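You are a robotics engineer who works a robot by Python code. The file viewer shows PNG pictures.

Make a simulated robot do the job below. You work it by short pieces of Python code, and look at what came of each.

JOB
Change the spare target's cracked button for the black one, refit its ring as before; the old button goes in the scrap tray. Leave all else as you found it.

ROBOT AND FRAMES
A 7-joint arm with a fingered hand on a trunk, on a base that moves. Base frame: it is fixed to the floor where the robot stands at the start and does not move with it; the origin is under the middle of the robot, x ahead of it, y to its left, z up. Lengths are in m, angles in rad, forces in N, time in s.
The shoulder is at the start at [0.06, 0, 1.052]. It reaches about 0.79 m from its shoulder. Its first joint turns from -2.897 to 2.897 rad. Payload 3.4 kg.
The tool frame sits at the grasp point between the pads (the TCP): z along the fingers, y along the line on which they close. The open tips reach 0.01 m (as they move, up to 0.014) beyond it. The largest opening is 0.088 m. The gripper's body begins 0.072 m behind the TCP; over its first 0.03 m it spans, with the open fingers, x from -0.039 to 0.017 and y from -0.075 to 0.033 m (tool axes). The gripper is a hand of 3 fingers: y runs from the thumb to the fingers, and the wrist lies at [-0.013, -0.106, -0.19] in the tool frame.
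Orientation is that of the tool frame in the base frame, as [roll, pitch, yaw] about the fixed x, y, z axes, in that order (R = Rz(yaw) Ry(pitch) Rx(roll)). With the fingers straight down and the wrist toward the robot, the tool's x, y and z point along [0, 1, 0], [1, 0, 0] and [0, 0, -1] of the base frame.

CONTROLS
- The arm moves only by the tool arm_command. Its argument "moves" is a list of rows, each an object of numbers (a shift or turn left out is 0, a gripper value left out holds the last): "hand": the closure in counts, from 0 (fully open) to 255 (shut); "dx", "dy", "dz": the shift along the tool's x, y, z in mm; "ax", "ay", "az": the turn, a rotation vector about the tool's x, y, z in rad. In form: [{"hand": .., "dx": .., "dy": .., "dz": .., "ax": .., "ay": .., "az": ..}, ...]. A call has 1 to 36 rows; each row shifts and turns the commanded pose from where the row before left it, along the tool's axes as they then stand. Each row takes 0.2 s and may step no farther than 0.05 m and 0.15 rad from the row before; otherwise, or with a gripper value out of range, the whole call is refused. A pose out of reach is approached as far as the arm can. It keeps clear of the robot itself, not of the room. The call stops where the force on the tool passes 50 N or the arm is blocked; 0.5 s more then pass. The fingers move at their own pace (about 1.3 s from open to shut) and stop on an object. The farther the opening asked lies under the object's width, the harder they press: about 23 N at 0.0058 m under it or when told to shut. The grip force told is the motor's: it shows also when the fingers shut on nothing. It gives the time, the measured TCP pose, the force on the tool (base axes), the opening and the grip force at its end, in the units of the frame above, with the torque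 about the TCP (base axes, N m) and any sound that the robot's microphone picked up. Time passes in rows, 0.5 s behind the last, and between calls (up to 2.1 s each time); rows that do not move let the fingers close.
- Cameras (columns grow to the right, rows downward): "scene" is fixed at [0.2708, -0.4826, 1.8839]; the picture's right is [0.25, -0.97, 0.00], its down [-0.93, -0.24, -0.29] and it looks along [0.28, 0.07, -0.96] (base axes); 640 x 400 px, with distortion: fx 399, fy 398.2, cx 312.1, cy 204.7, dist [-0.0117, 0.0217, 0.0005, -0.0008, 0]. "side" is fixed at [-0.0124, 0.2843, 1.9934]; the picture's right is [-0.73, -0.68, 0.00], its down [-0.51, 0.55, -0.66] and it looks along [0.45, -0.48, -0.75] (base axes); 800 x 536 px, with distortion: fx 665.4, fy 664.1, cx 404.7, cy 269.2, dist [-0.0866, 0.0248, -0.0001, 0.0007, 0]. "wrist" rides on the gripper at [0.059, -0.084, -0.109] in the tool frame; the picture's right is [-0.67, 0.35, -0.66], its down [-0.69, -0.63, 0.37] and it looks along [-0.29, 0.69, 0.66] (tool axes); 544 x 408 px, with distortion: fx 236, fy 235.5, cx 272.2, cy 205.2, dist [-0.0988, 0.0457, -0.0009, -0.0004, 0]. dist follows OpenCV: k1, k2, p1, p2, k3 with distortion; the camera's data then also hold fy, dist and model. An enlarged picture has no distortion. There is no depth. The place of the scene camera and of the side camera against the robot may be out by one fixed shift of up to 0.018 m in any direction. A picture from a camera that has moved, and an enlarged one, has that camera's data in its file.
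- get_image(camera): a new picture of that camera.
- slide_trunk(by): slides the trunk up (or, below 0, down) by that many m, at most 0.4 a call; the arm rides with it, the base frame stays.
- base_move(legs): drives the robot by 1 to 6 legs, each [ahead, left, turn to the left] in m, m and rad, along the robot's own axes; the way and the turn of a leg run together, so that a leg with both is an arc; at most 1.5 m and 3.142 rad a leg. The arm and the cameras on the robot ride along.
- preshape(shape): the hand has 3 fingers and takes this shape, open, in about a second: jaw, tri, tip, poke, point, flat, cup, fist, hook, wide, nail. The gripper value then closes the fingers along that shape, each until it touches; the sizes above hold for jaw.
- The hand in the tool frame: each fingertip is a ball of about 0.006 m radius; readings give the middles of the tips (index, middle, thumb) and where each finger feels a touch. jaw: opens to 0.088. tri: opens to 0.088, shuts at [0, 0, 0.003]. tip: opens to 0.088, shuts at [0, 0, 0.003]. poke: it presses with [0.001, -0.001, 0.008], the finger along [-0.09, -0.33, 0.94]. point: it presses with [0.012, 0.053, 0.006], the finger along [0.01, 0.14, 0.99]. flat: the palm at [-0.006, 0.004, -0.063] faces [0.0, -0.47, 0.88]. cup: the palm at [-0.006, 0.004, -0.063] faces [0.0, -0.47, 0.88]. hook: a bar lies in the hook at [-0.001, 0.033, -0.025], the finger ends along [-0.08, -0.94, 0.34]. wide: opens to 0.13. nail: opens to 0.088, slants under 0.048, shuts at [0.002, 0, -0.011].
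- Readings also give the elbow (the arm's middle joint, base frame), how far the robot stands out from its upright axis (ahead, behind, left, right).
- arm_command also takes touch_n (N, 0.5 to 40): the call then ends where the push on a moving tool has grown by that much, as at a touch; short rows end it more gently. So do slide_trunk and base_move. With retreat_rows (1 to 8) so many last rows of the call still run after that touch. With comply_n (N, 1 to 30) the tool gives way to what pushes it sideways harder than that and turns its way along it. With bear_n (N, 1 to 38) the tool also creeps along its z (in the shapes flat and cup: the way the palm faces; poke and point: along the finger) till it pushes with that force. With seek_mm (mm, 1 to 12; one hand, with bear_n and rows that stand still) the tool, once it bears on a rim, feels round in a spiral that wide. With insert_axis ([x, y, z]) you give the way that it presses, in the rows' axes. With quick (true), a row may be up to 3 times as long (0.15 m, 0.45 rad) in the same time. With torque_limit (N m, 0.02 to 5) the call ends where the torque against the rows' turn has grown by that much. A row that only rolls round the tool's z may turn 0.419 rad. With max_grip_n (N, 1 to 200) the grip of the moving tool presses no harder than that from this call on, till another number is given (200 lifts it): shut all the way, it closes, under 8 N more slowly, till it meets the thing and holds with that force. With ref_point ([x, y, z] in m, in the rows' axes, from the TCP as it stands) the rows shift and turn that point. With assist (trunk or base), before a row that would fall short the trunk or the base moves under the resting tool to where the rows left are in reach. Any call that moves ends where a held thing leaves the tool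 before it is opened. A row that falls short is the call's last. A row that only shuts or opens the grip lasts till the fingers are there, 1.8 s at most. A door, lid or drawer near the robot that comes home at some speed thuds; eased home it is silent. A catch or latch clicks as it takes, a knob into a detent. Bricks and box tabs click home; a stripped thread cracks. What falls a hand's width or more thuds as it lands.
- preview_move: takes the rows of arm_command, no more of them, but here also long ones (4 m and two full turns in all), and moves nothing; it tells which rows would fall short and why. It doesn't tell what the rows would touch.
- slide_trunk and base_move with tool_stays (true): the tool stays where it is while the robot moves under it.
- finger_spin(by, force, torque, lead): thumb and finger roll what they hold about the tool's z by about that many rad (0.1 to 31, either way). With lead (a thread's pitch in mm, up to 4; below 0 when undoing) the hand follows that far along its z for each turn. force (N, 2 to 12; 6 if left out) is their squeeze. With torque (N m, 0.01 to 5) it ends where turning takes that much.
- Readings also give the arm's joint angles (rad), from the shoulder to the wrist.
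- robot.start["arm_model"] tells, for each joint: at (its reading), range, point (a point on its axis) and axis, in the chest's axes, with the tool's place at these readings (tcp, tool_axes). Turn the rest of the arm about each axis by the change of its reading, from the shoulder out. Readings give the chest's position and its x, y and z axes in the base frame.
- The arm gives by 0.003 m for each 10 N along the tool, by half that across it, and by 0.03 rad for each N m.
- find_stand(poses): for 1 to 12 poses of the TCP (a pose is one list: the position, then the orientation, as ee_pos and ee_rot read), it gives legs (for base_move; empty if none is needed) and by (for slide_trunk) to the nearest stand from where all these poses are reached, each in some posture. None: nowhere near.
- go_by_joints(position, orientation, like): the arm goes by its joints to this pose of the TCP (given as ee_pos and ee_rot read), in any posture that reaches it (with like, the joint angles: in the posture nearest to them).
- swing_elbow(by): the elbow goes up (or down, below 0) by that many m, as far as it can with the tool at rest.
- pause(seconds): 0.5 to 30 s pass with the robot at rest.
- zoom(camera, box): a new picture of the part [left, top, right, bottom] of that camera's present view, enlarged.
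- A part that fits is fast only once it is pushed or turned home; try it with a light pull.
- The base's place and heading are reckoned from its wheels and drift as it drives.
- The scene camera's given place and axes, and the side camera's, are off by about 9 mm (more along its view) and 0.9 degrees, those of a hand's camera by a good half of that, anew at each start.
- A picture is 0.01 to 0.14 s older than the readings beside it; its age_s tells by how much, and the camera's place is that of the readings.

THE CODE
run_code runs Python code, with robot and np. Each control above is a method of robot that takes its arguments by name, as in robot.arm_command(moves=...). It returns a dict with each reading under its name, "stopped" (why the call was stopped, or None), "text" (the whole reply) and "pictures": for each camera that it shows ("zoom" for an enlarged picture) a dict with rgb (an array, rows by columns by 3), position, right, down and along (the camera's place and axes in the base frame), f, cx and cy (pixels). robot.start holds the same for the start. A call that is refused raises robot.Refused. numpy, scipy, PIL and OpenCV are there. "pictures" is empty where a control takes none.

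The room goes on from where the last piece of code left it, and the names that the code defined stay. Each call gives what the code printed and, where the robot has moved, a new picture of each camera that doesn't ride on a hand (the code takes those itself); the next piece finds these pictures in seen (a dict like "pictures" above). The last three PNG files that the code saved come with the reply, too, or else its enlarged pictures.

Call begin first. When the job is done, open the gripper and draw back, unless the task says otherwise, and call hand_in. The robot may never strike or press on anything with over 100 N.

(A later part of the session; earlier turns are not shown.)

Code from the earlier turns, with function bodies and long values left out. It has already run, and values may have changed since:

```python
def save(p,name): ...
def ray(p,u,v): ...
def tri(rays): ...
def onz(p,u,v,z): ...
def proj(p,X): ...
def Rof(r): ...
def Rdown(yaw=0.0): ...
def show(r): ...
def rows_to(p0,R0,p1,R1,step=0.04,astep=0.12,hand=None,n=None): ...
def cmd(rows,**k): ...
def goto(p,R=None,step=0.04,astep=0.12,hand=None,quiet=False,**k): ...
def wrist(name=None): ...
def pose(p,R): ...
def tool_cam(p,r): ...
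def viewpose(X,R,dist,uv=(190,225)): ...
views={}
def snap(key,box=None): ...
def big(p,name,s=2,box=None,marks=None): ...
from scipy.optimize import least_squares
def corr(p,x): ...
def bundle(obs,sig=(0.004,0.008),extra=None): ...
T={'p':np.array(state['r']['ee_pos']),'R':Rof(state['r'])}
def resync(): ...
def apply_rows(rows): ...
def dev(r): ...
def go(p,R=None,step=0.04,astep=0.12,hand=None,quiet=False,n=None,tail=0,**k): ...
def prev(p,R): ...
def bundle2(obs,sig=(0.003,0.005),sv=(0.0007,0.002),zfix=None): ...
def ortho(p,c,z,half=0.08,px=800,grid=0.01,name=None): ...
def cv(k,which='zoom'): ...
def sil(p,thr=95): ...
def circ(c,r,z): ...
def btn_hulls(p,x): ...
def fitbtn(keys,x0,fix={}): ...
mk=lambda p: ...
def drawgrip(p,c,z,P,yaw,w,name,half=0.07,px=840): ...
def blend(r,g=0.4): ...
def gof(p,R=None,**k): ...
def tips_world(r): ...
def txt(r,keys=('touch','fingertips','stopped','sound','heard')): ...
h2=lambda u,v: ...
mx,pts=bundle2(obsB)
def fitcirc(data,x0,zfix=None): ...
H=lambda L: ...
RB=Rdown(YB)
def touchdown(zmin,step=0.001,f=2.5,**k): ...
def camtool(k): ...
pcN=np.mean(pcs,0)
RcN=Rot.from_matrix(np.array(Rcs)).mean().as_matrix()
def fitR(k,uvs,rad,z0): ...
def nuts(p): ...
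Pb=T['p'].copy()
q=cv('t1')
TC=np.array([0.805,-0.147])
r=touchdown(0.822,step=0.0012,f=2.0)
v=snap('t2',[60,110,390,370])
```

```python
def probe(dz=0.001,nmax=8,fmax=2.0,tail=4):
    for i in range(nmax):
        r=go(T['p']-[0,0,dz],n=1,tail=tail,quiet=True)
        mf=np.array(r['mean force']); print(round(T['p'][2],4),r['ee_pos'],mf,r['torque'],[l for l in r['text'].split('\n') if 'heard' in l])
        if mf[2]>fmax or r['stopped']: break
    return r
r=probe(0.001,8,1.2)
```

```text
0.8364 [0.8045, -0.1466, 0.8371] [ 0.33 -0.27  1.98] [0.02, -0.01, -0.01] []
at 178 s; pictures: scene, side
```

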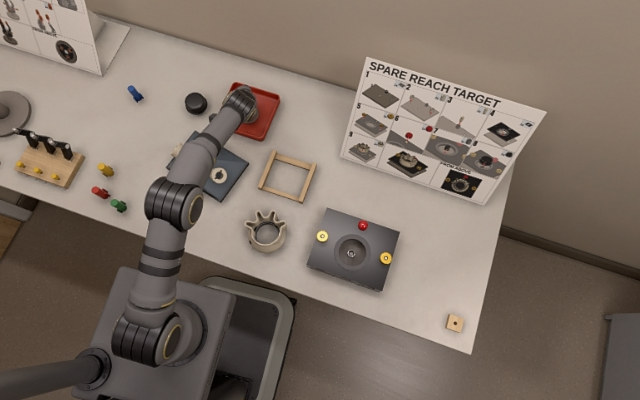

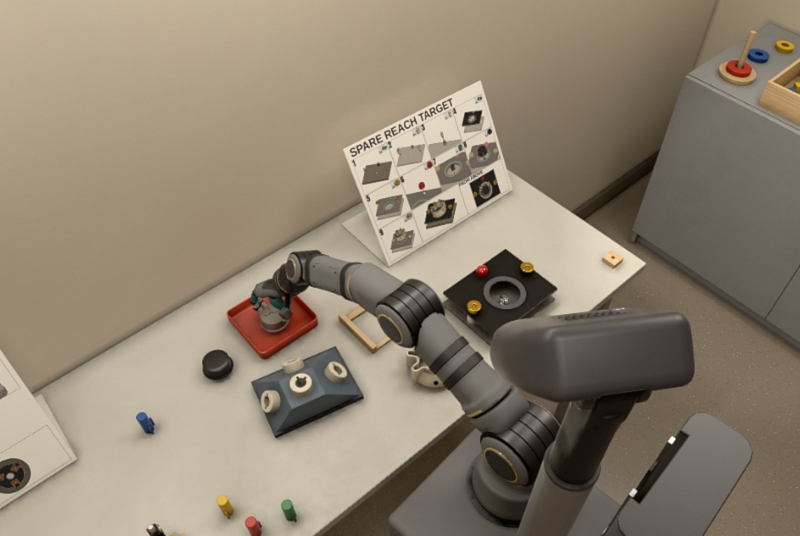

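```python
r=cmd([dict(hand=45)]*3); show(r); txt(r)
r=go(T['p']+[0,0,0.03],step=0.006)
r=gof([0.80,-0.14,0.92],RB,step=0.02)
v=snap('t3',[60,110,390,370]); big(v['zoom'],'z2.png',2);
BB=np.array([0.798,0.013])
print(prev([BB[0],BB[1],0.92],RB),prev([BB[0],BB[1],0.83],RB))
r=gof([BB[0]-0.01,BB[1],0.91],RB,step=0.03)
v=snap('u1',[150,160,330,295]); big(v['zoom'],'z1.png',2);
```

```text
pos [ 0.8052 -0.1466  0.8376] rot [-3.139  0.001  1.873] F [-0.1, -0.5, 0.9] T [0.01, -0.02, 0.02] w 0.0746 ff 0.0 stop None
    mean force: [0.21, -0.12, 0.58]
    fingertips: [[0.0049, 0.0421, 0.0037], [-0.0092, 0.0425, 0.0027], [0.0005, -0.0433, 0.0032]]
pos [ 0.8047 -0.1467  0.8689] rot [-3.138  0.     1.874] F [0.4, -1.3, -0.7] T [-0.01, -0.01, -0.04] w 0.0746 ff 0.0 stop None
   dev [-0.6  0.3  2.5] [-0.     0.003  0.002]
pos [ 0.7995 -0.1382  0.9229] rot [-3.14   0.001  1.87 ] F [0.3, -0.1, 0.2] T [0.05, -0.01, -0.02] w 0.0746 ff 0.0 stop None
   dev [-0.5  1.8  2.9] [-0.001  0.001 -0.001]
every row is in reach every row is in reach
pos [0.7879 0.0138 0.9108] rot [-3.138  0.002  1.87 ] F [1.4, 0.1, -0.2] T [-0.02, -0.05, 0.0] w 0.0746 ff 0.1 stop None
   dev [-0.1  0.8  0.8] [-0.003  0.003 -0.001]
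at 185 s; pictures: scene, side, z2.png, z1.png
```

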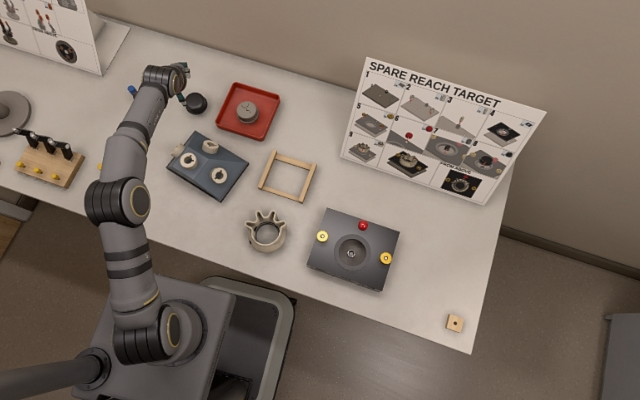

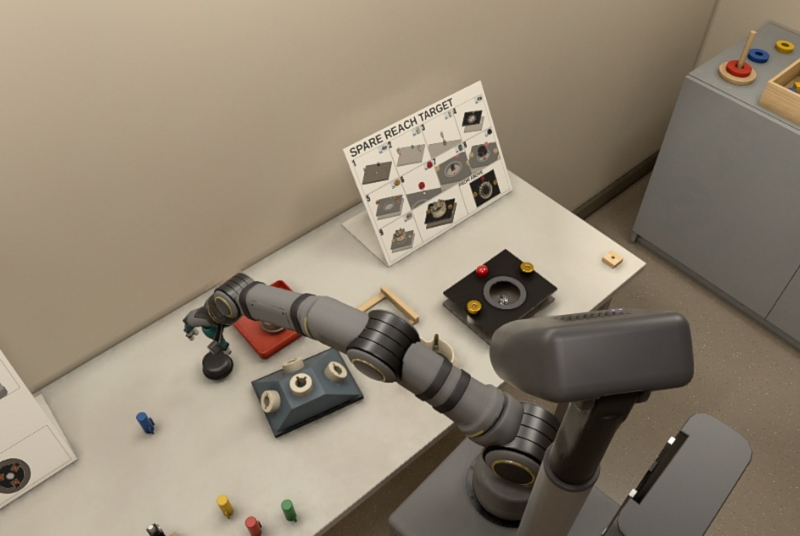

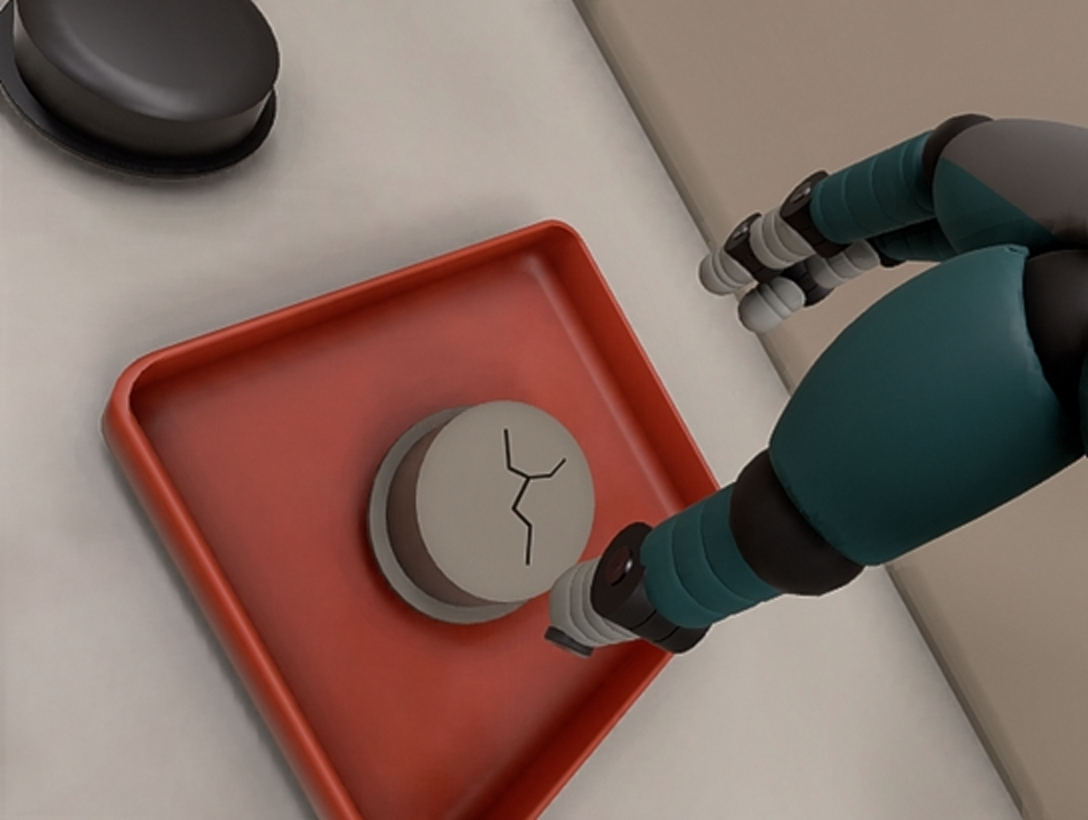

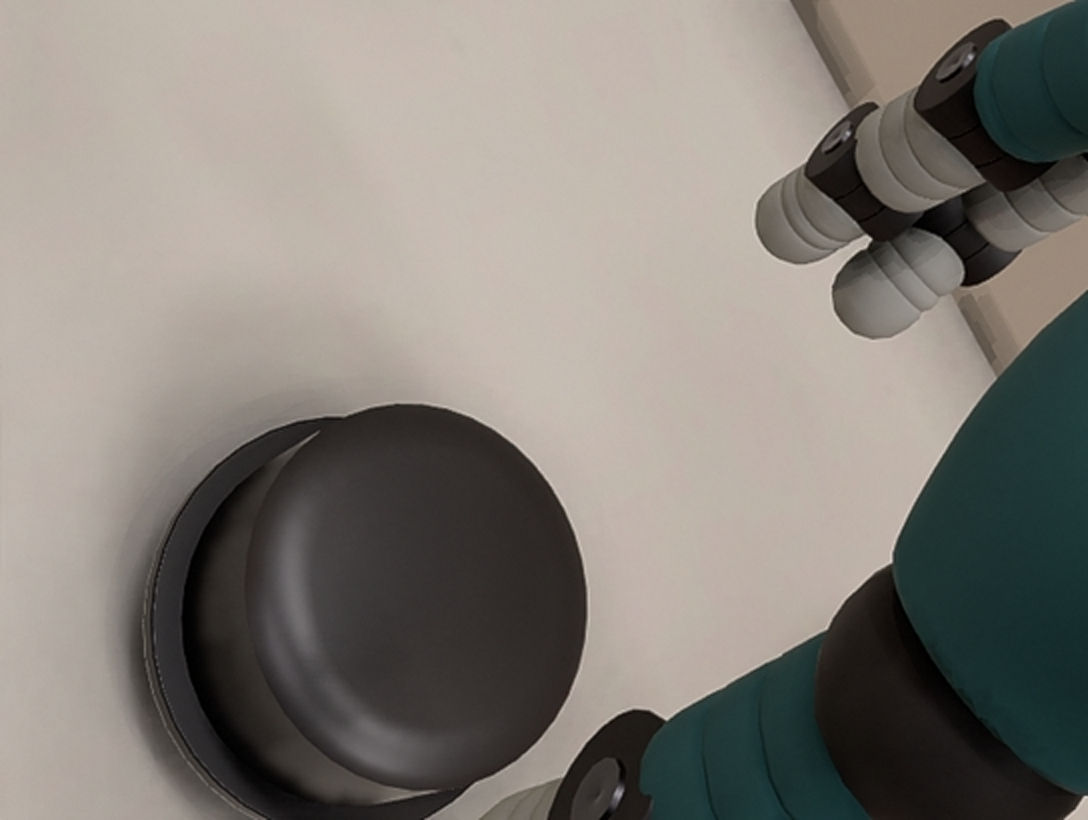

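```python
dat={'u1':H([(247,580),(410,405),(587,600),(420,789),(320,432),(300,730),(530,460),(540,730)]),
'h':[(184,120),(255,50),(353,145),(285,216),(213,187),(325,80)],'i':[(207,120),(280,51),(383,150),(310,228),(240,197),(355,85)],'k':[(143,110),(225,30),(334,135),(255,212),(180,182),(300,62)]}
xt=fitcirc(dat,[0.798,0.013,0.83,0.029])
for k in dat: fitR(k,dat[k],0.0289,0.83)
xf=fitcirc({'u1':H([(152,620),(190,497),(320,418),(185,745),(250,810),(440,806)]),'k':[(101,145),(120,82),(160,52),(130,208),(215,246),(290,216)],'h':[(145,150),(165,92),(205,66),(175,215),(245,247),(310,222)]},[0.798,0.013,0.805,0.034])
```

```text
[0.7985 0.013  0.8351 0.0283] rms mm 0.49
world [0.8006 0.012  0.8323] tool [-0.0055  0.0124  0.0787] rms 0.22
world [0.8012 0.0134 0.83  ] tool [0.0302 0.0605 0.1352] rms 0.1
world [0.8005 0.0146 0.8308] tool [0.0248 0.054  0.1166] rms 0.26
world [0.802  0.0123 0.8286] tool [0.0408 0.0473 0.1187] rms 0.34
[0.7996 0.0129 0.8107 0.0331] rms mm 0.4
at 185 s; pictures: none, as the robot has not moved
```

```python
BB=np.array([0.7998,0.0128]); GBB=BB+(RB@np.array([0.001,0.001,0]))[:2]
r=gof([GBB[0],GBB[1],0.88],RB,step=0.015)
r=gof([GBB[0],GBB[1],0.857],RB,step=0.01)
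v=snap('u2',[150,130,400,345]); q=cv('u2')
big(v['zoom'],'z1.png',2,marks=[(proj(q,circ(BB,0.0289,0.832)),(0,255,0))]);
```

```text
pos [0.8009 0.0137 0.8809] rot [-3.137 -0.001  1.873] F [-0.5, -0.1, -0.1] T [0.03, 0.02, 0.0] w 0.0746 ff 0.0 stop None
   dev [ 0.4 -0.4  0.9] [-0.     0.005  0.002]
pos [0.8014 0.0152 0.8579] rot [3.136 0.001 1.87 ] F [1.3, -0.1, 0.4] T [-0.02, 0.01, -0.02] w 0.0746 ff 0.0 stop None
   dev [0.9 1.1 0.9] [ 0.001 -0.006 -0.001]
at 187 s; pictures: scene, side, z1.png
```

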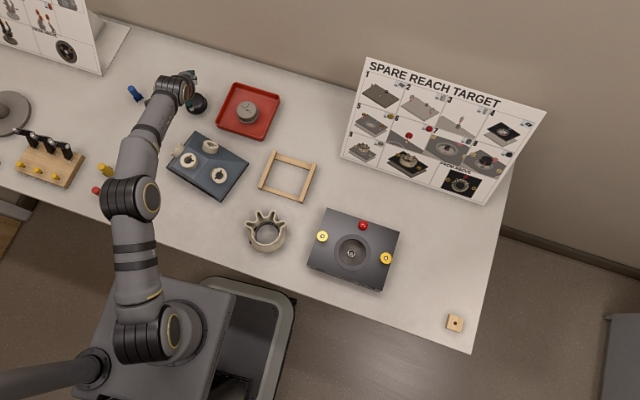

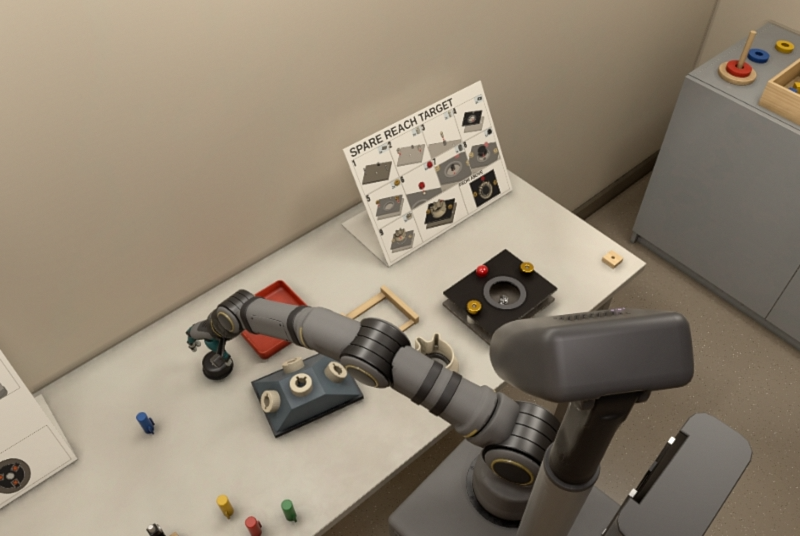

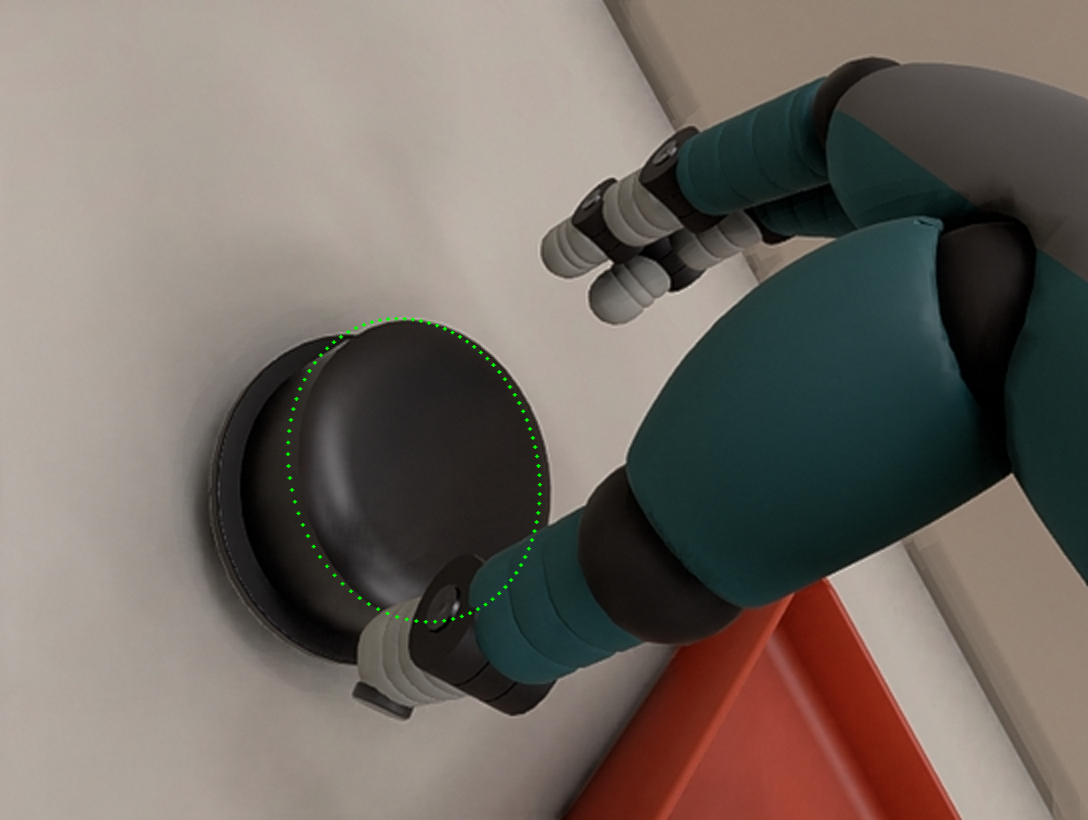

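```python
r=go(T['p']+RB@np.array([-0.001,0,0.0238]),step=0.003,touch_n=3,tail=1); txt(r)
r=cmd([dict(hand=70)]*3); show(r); txt(r)
v=snap('u3',[150,130,400,345])
im=(0.5*v['zoom']['rgb']+0.5*views['s5']['zoom']['rgb']).astype(np.uint8)
big(dict(rgb=im),'z1.png',2); big(v['zoom'],'z2.png',2);
```

```text
pos [0.7995 0.0138 0.8326] rot [3.138 0.001 1.87 ] F [0.7, -0.1, 0.1] T [-0.01, 0.02, 0.01] w 0.0746 ff 0.1 stop None
   dev [-1.6  0.2 -1. ] [-0.    -0.001 -0.   ]
    fingertips: [[0.0049, 0.0421, 0.0037], [-0.0092, 0.0425, 0.0027], [0.0005, -0.0433, 0.0032]]
pos [0.7996 0.0138 0.8328] rot [3.136 0.003 1.87 ] F [-0.1, -0.1, 0.3] T [0.02, 0.02, 0.02] w 0.0641 ff 0.0 stop None
    mean force: [-0.09, 0.2, 0.0]
    fingertips: [[0.0055, 0.0384, 0.0026], [-0.0088, 0.0385, 0.0027], [0.0003, -0.0372, 0.0034]]
at 190 s; pictures: scene, side, z1.png, z2.png
```

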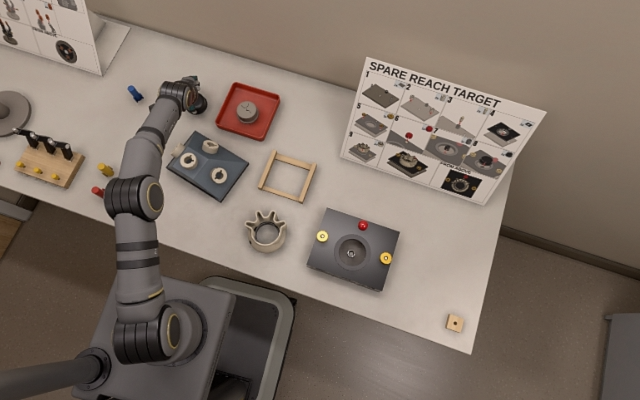

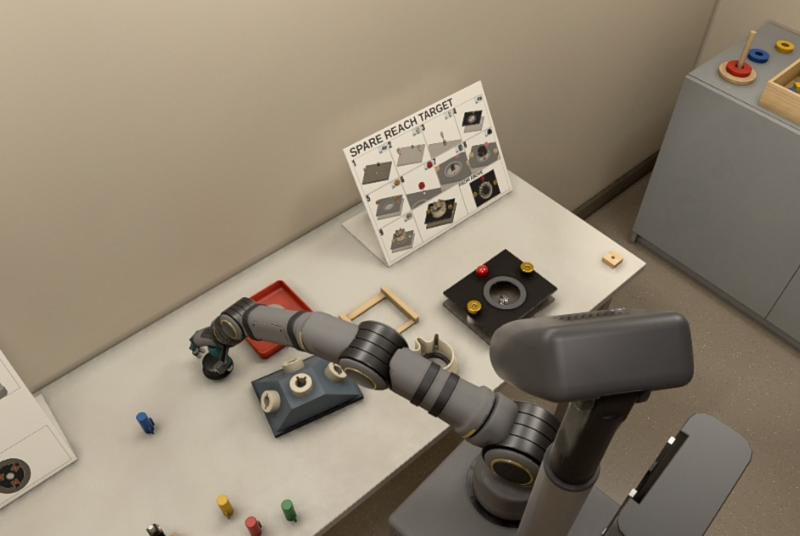

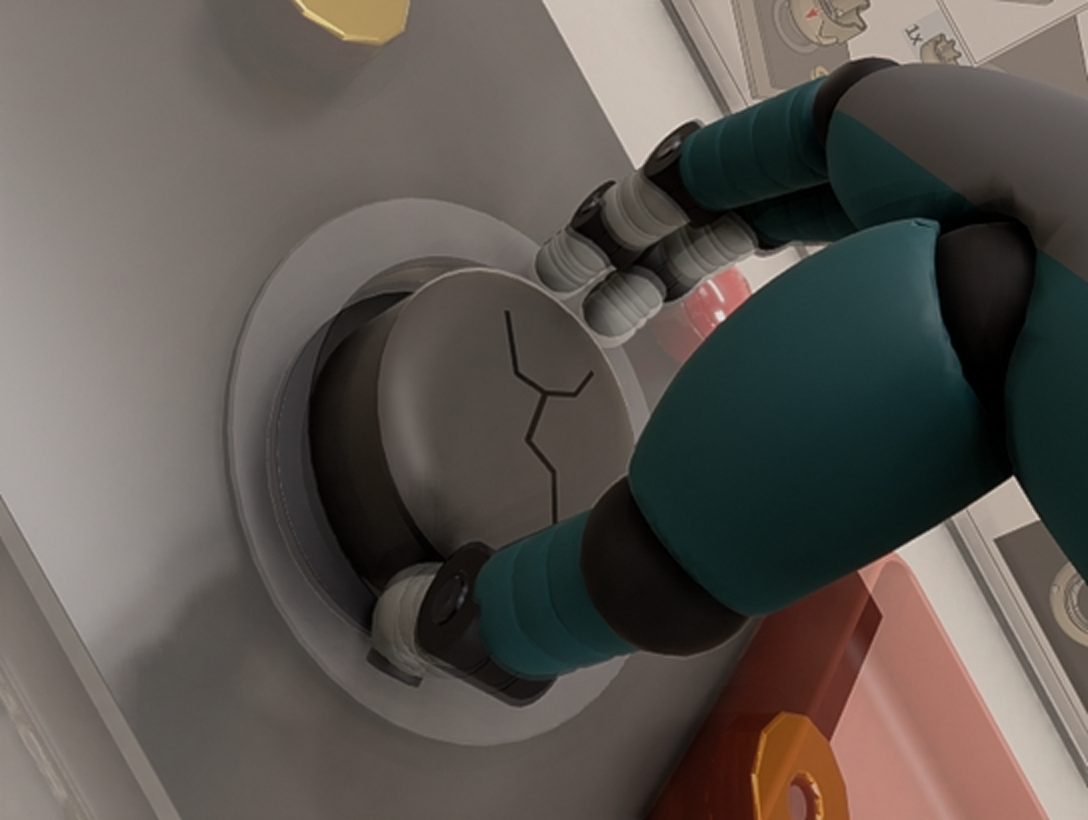

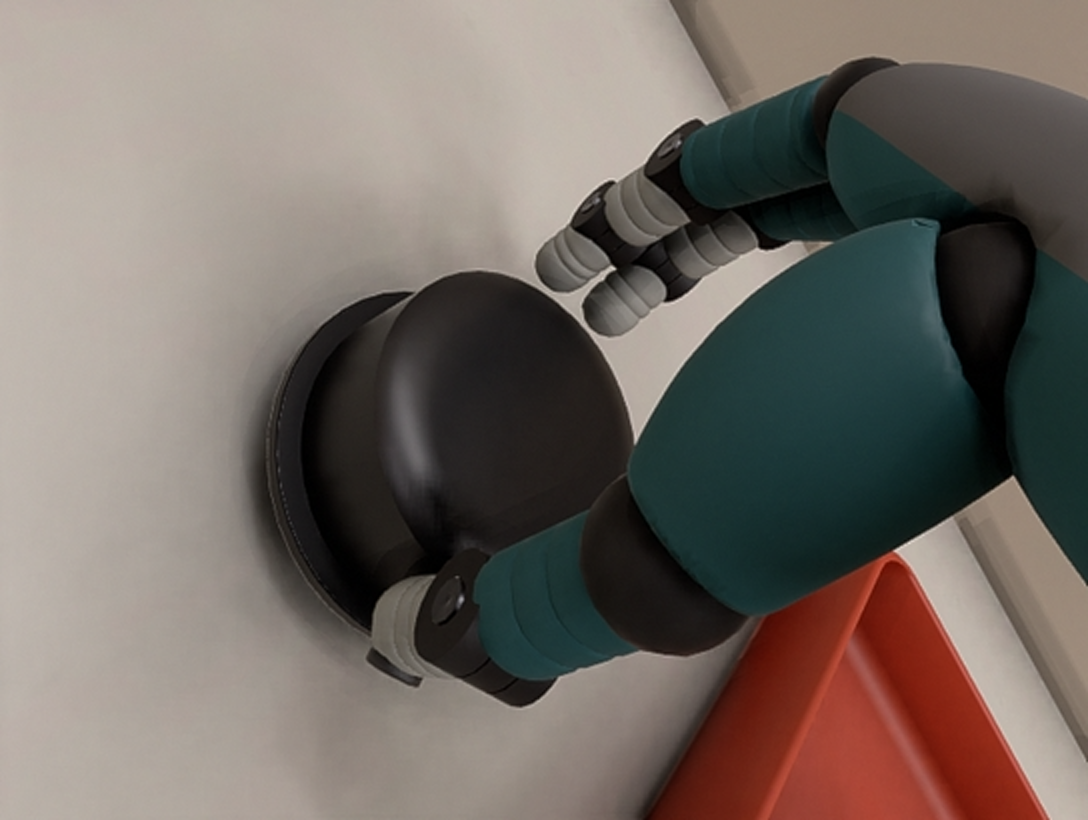

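```python
r=cmd([dict(hand=84)]*3)
r=cmd([dict(hand=255)]+[dict(dx=0)]*3,max_grip_n=8); show(r); txt(r)
v=snap('u4',[150,130,400,345])
r=go(T['p']+[0,0,0.02],step=0.003,tail=2); txt(r)
v=snap('u5',[150,130,400,345])
im=(0.5*v['zoom']['rgb']+0.5*views['s7']['zoom']['rgb']).astype(np.uint8)
big(dict(rgb=im),'z1.png',2); big(v['zoom'],'z2.png',2);
```

```text
pos [0.7997 0.0138 0.833 ] rot [3.136 0.003 1.87 ] F [-0.2, -0.3, 0.4] T [0.01, 0.01, 0.01] w 0.0517 ff 8.2 stop None
    mean force: [-0.08, -0.12, 0.32]
    fingertips: [[0.0053, 0.0304, 0.0045], [-0.0088, 0.03, 0.0025], [0.0001, -0.0328, 0.0026]]
    touch: [[0.0058, 0.026, 0.0033], [-0.0087, 0.0255, 0.0028], [0.002, -0.029, 0.0033]]
pos [0.7997 0.0135 0.8528] rot [3.136 0.003 1.87 ] F [0.0, -0.2, -0.3] T [0.0, -0.01, -0.02] w 0.0499 ff 8.1 stop None
   dev [-1.4 -0.1 -0.8] [-0.001 -0.004 -0.   ]
    mean force: [-0.03, -0.19, 0.04]
    fingertips: [[0.0053, 0.0304, 0.0045], [-0.0082, 0.0291, 0.003], [0.0001, -0.0328, 0.0026]]
    touch: [[0.0053, 0.0263, 0.0045], [-0.0082, 0.0248, 0.0033], [-0.0005, -0.0286, 0.0036]]
at 194 s; pictures: scene, side, z1.png, z2.png
```

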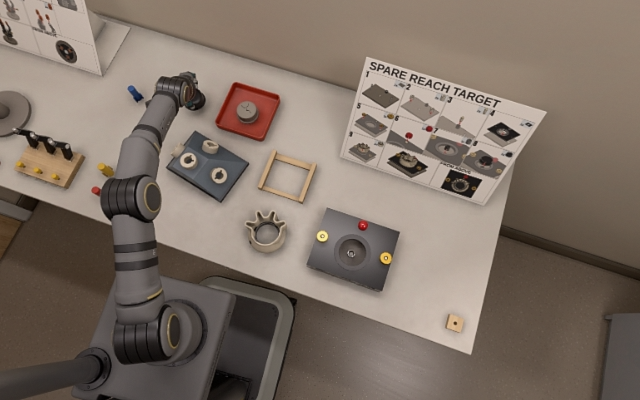

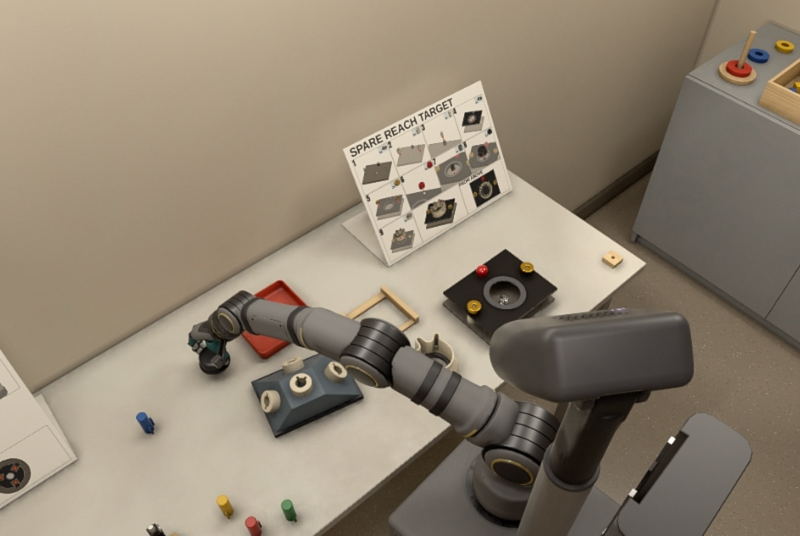

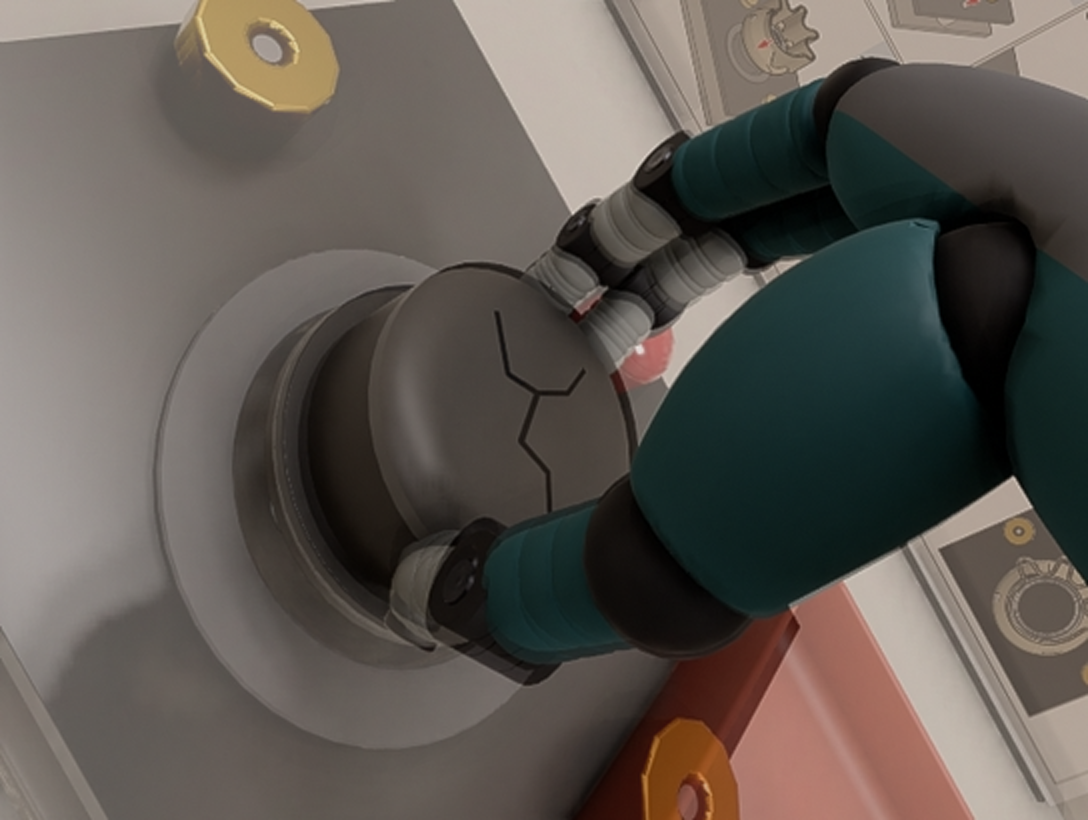

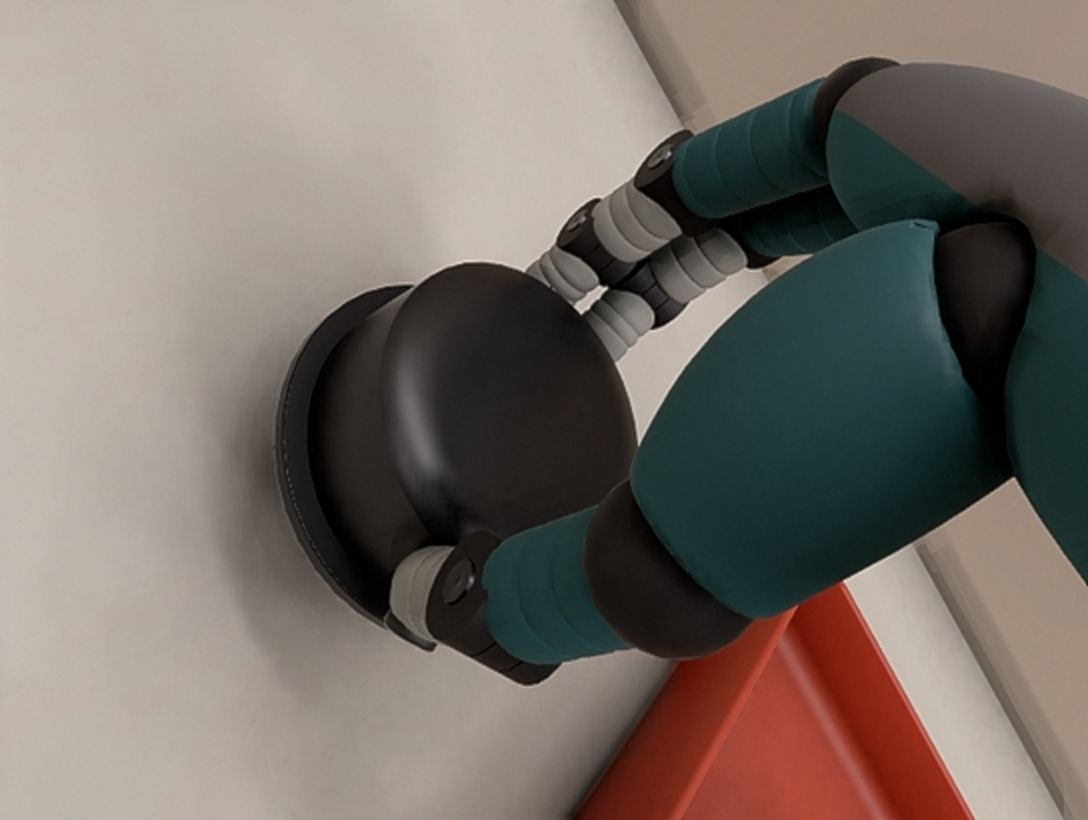

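```python
r=go([0.78,0.0,0.95],RB,step=0.012)
print(prev([0.62,-0.33,0.96],RB))
r=gof([0.62,-0.33,0.96],RB,step=0.018)
r=gof([Pb[0],Pb[1],0.96],RB,step=0.018)
r=gof([Pb[0],Pb[1],0.93],RB,step=0.01)
r=gof([Pb[0],Pb[1],0.905],RB,step=0.008); txt(r)
v=snap('w1',[150,130,400,345]); big(v['zoom'],'z1.png',2);
print(Pb)
```

```text
pos [0.7783 0.0002 0.9483] rot [3.136 0.001 1.87 ] F [1.1, 0.5, -0.6] T [0.01, 0.0, 0.0] w 0.0492 ff 7.8 stop None
   dev [-1.7  0.2 -1.7] [ 0.001 -0.006 -0.001]
every row is in reach
pos [ 0.6196 -0.3317  0.9571] rot [-3.141 -0.001  1.871] F [-0.4, 0.2, -0.1] T [0.0, -0.02, -0.03] w 0.0512 ff 8.0 stop None
   dev [-0.4 -1.7 -2.9] [0.001 0.001 0.   ]
pos [ 0.4678 -0.5291  0.9579] rot [-3.141 -0.001  1.871] F [0.2, -0.1, -1.3] T [0.0, 0.02, -0.04] w 0.0509 ff 8.6 stop None
   dev [-0.5 -0.8 -2.1] [0.001 0.001 0.   ]
pos [ 0.4687 -0.5291  0.93  ] rot [-3.141 -0.001  1.871] F [0.8, -0.1, -0.1] T [0.0, 0.0, -0.03] w 0.0509 ff 7.9 stop None
   dev [ 0.4 -0.8 -0. ] [0.001 0.001 0.   ]
pos [ 0.4678 -0.5286  0.9044] rot [-3.141 -0.001  1.871] F [-0.2, 0.0, -0.2] T [0.0, -0.03, -0.05] w 0.0509 ff 8.4 stop None
   dev [-0.5 -0.3 -0.6] [0.001 0.001 0.   ]
    fingertips: [[0.0049, 0.0303, 0.0029], [-0.0082, 0.0291, 0.003], [0.0002, -0.0337, 0.0031]]
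    touch: [[0.0043, 0.0256, 0.0023], [-0.0075, 0.0247, 0.0028], [-0.0004, -0.0288, 0.0035]]
[ 0.4683 -0.5283  0.8628]
at 207 s; pictures: scene, side, z1.png
```

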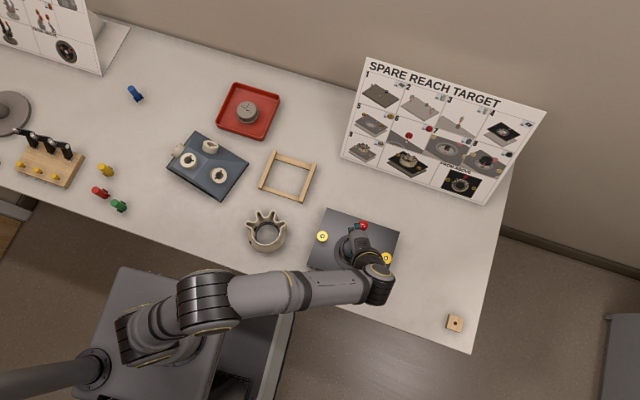

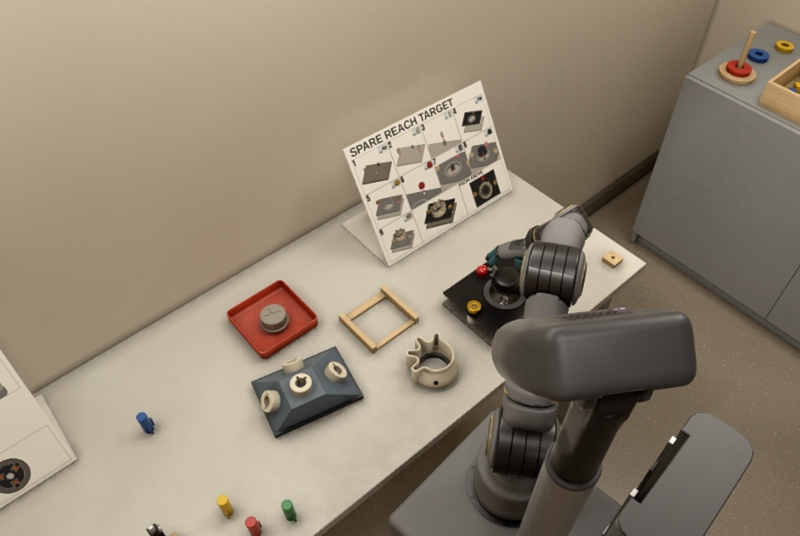

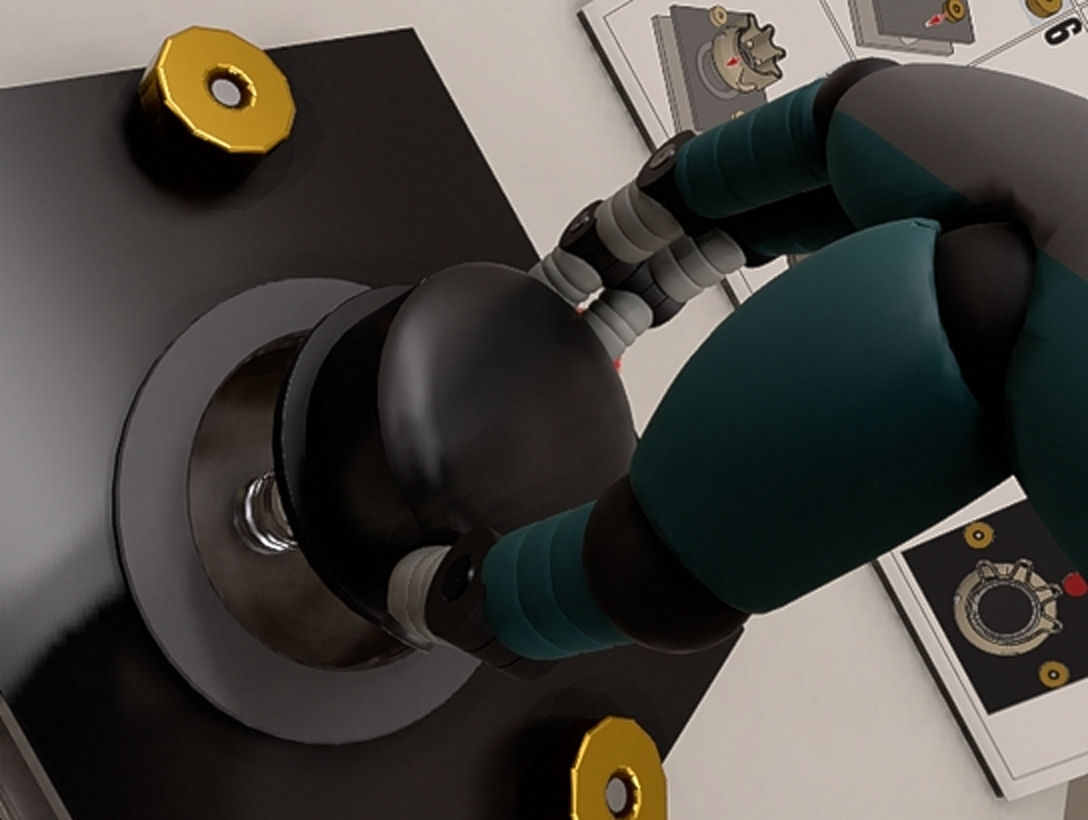

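```python
def toolcam(k):
    # camera of view k expressed in the tool frame (nominal mount + fitted error)
    p=dict(views[k]['zoom']); p['position']=pcN; p['right'],p['down'],p['along']=RcN[:,0],RcN[:,1],RcN[:,2]
    return corr(p,mx)
def fitT(k,uvs,rad,z0,fixz=False,lab=''):
    q=toolcam(k)
    def res(x): return np.array([(np.hypot(*(onz(q,*uv,z0 if fixz else x[2])[:2]-x[:2]))-rad)*1000 for uv in uvs]+[(x[2]-z0)*(1e3 if fixz else 0)])
    c=np.mean([onz(q,*uv,z0) for uv in uvs],0)
    s=least_squares(res,[c[0],c[1],z0],x_scale=0.001)
    print(lab,k,(s.x*1000).round(1),'rms',np.sqrt(np.mean(s.fun**2)).round(2)); return s.x
fitT('s7',H([(160,470),(345,249),(215,313),(400,748),(230,670),(520,685)]),0.048,0.034,lab='collar')
fitT('s7',H([(369,405),(470,267),(560,305),(410,530),(394,310),(615,385),(629,445)]),0.0289,0.0,lab='old top')
fitT('s7',H([(272,440),(300,342),(370,296),(320,575),(425,646)]),0.0335,0.025,lab='old flange')
fitT('w1',H([(118,490),(310,278),(170,338),(340,743),(180,660),(460,685)]),0.048,0.054,lab='collar')
fitT('w1',H([(378,400),(475,263),(560,297),(420,524),(405,302),(620,380),(635,440)]),0.0289,0.0,lab='new top')
fitT('u5',H([(381,400),(472,262),(560,297),(422,522),(405,305),(620,378),(636,440)]),0.0289,0.0,lab='new top')
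fitT('u5',H([(284,440),(305,335),(380,289),(325,560),(380,615)]),0.0335,0.025,lab='new flange')
```

```text
collar s7 [-1.4 -1.3 33.5] rms 0.16
old top s7 [-0.1 -1.  -1.1] rms 0.08
old flange s7 [-0.6 -0.6 22.2] rms 0.39
collar w1 [-0.4 -0.5 52.3] rms 0.49
new top w1 [-0.8  0.5 -1.5] rms 0.12
new top u5 [-1.1  1.2 -1.1] rms 0.22
new flange u5 [-1.1  2.5 23.7] rms 0.46
at 207 s; pictures: none, as the robot has not moved
```

```python
r=go(T['p']+RB@np.array([0.0007,-0.0013,0.018]),step=0.002,touch_n=2.5,tail=2); txt(r)
v=snap('w2',[150,130,400,345]); big(v['zoom'],'z1.png',2);
r=robot.zoom(camera='side',box=[465,255,545,325]); save(r['pictures']['zoom'],'z3.png')
```

```text
pos [ 0.4682 -0.5268  0.8872] rot [-3.141 -0.001  1.871] F [0.0, -0.7, -0.6] T [0.02, 0.0, -0.02] w 0.0509 ff 8.2 stop None
   dev [1.6 1.3 0.4] [0.    0.001 0.   ]
    mean force: [-0.33, -0.13, -0.27]
    fingertips: [[0.0049, 0.0303, 0.0029], [-0.0082, 0.0291, 0.003], [0.0002, -0.0337, 0.0031]]
    touch: [[0.003, 0.0266, 0.003], [-0.0077, 0.0248, 0.0028], [-0.0002, -0.0288, 0.0034]]
at 210 s; pictures: scene, side, z1.png, z3.png
```

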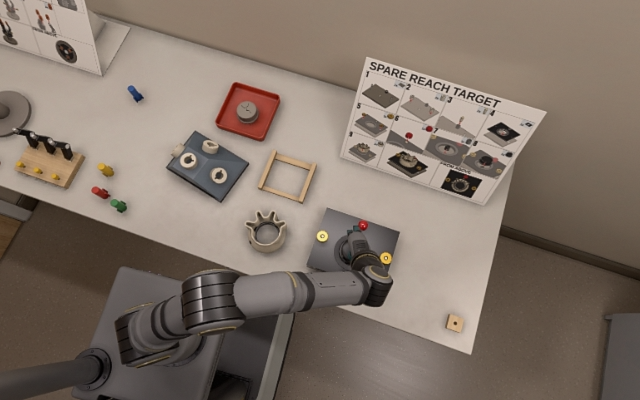

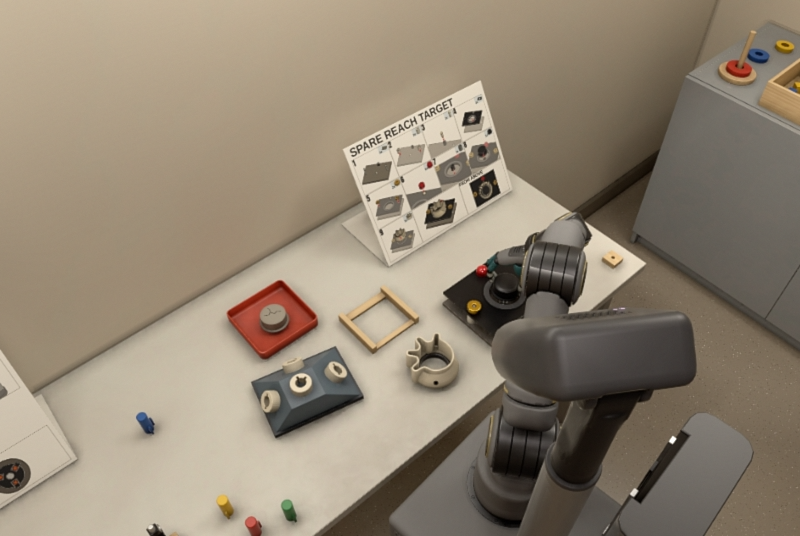

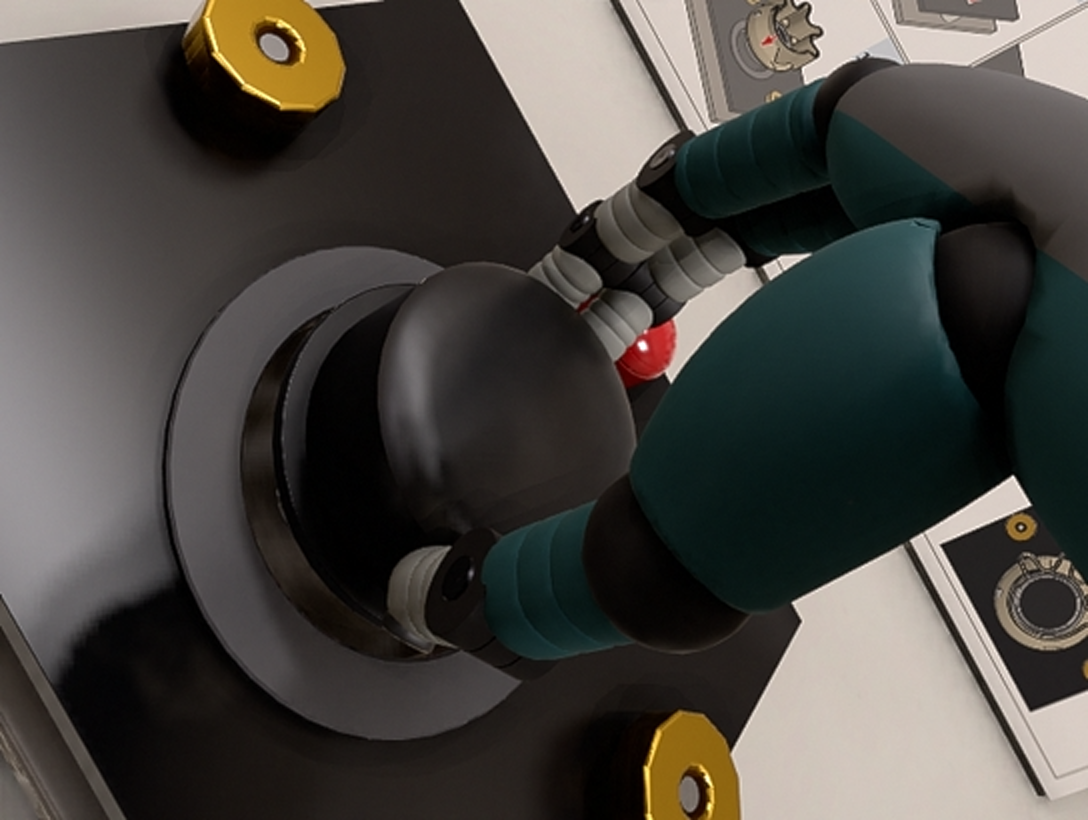

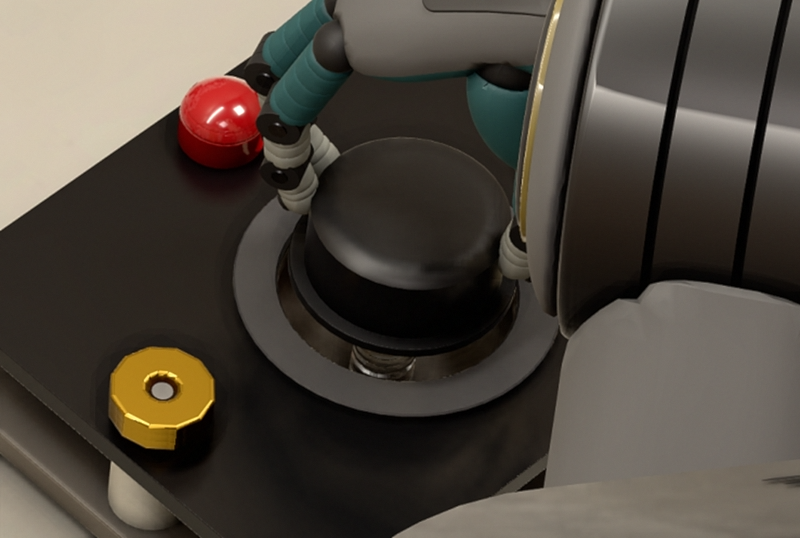

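```python
r=probe(0.002,10,1.5,tail=3)
v=snap('w3',[150,130,400,345]); big(v['zoom'],'z1.png',2); txt(r)
```

```text
0.8848 [0.4674, -0.5268, 0.8833] [-0.35  0.14 -0.46] [-0.01, 0.0, -0.03] []
0.8828 [0.4661, -0.5277, 0.8819] [ 0.2  -0.2  -0.26] [0.0, -0.02, 0.0] []
0.8808 [0.4681, -0.5272, 0.88] [-0.17  0.06 -0.56] [0.0, -0.02, -0.06] []
0.8788 [0.4666, -0.5277, 0.877] [ 0.2  -0.21 -0.15] [-0.02, -0.02, 0.0] []
0.8768 [0.4676, -0.5274, 0.8756] [-0.51 -0.01 -0.65] [0.02, -0.02, 0.02] []
0.8748 [0.4685, -0.5269, 0.8756] [ 0.5  -0.56  0.1 ] [0.01, -0.01, 0.04] []
0.8728 [0.4667, -0.5288, 0.8714] [ 0.74 -1.73  1.06] [0.01, 0.01, -0.04] []
0.8708 [0.4672, -0.5289, 0.8716] [ 1.25 -3.47  2.13] [0.01, 0.0, -0.03] []
    mean force: [1.25, -3.47, 2.13]
    fingertips: [[0.0049, 0.03, 0.0024], [-0.0092, 0.0292, 0.0037], [-0.0013, -0.0325, 0.0036]]
    touch: [[0.006, 0.0264, 0.0025], [-0.008, 0.0249, 0.0032], [-0.0007, -0.0292, 0.0033]]
at 217 s; pictures: scene, side, z1.png
```

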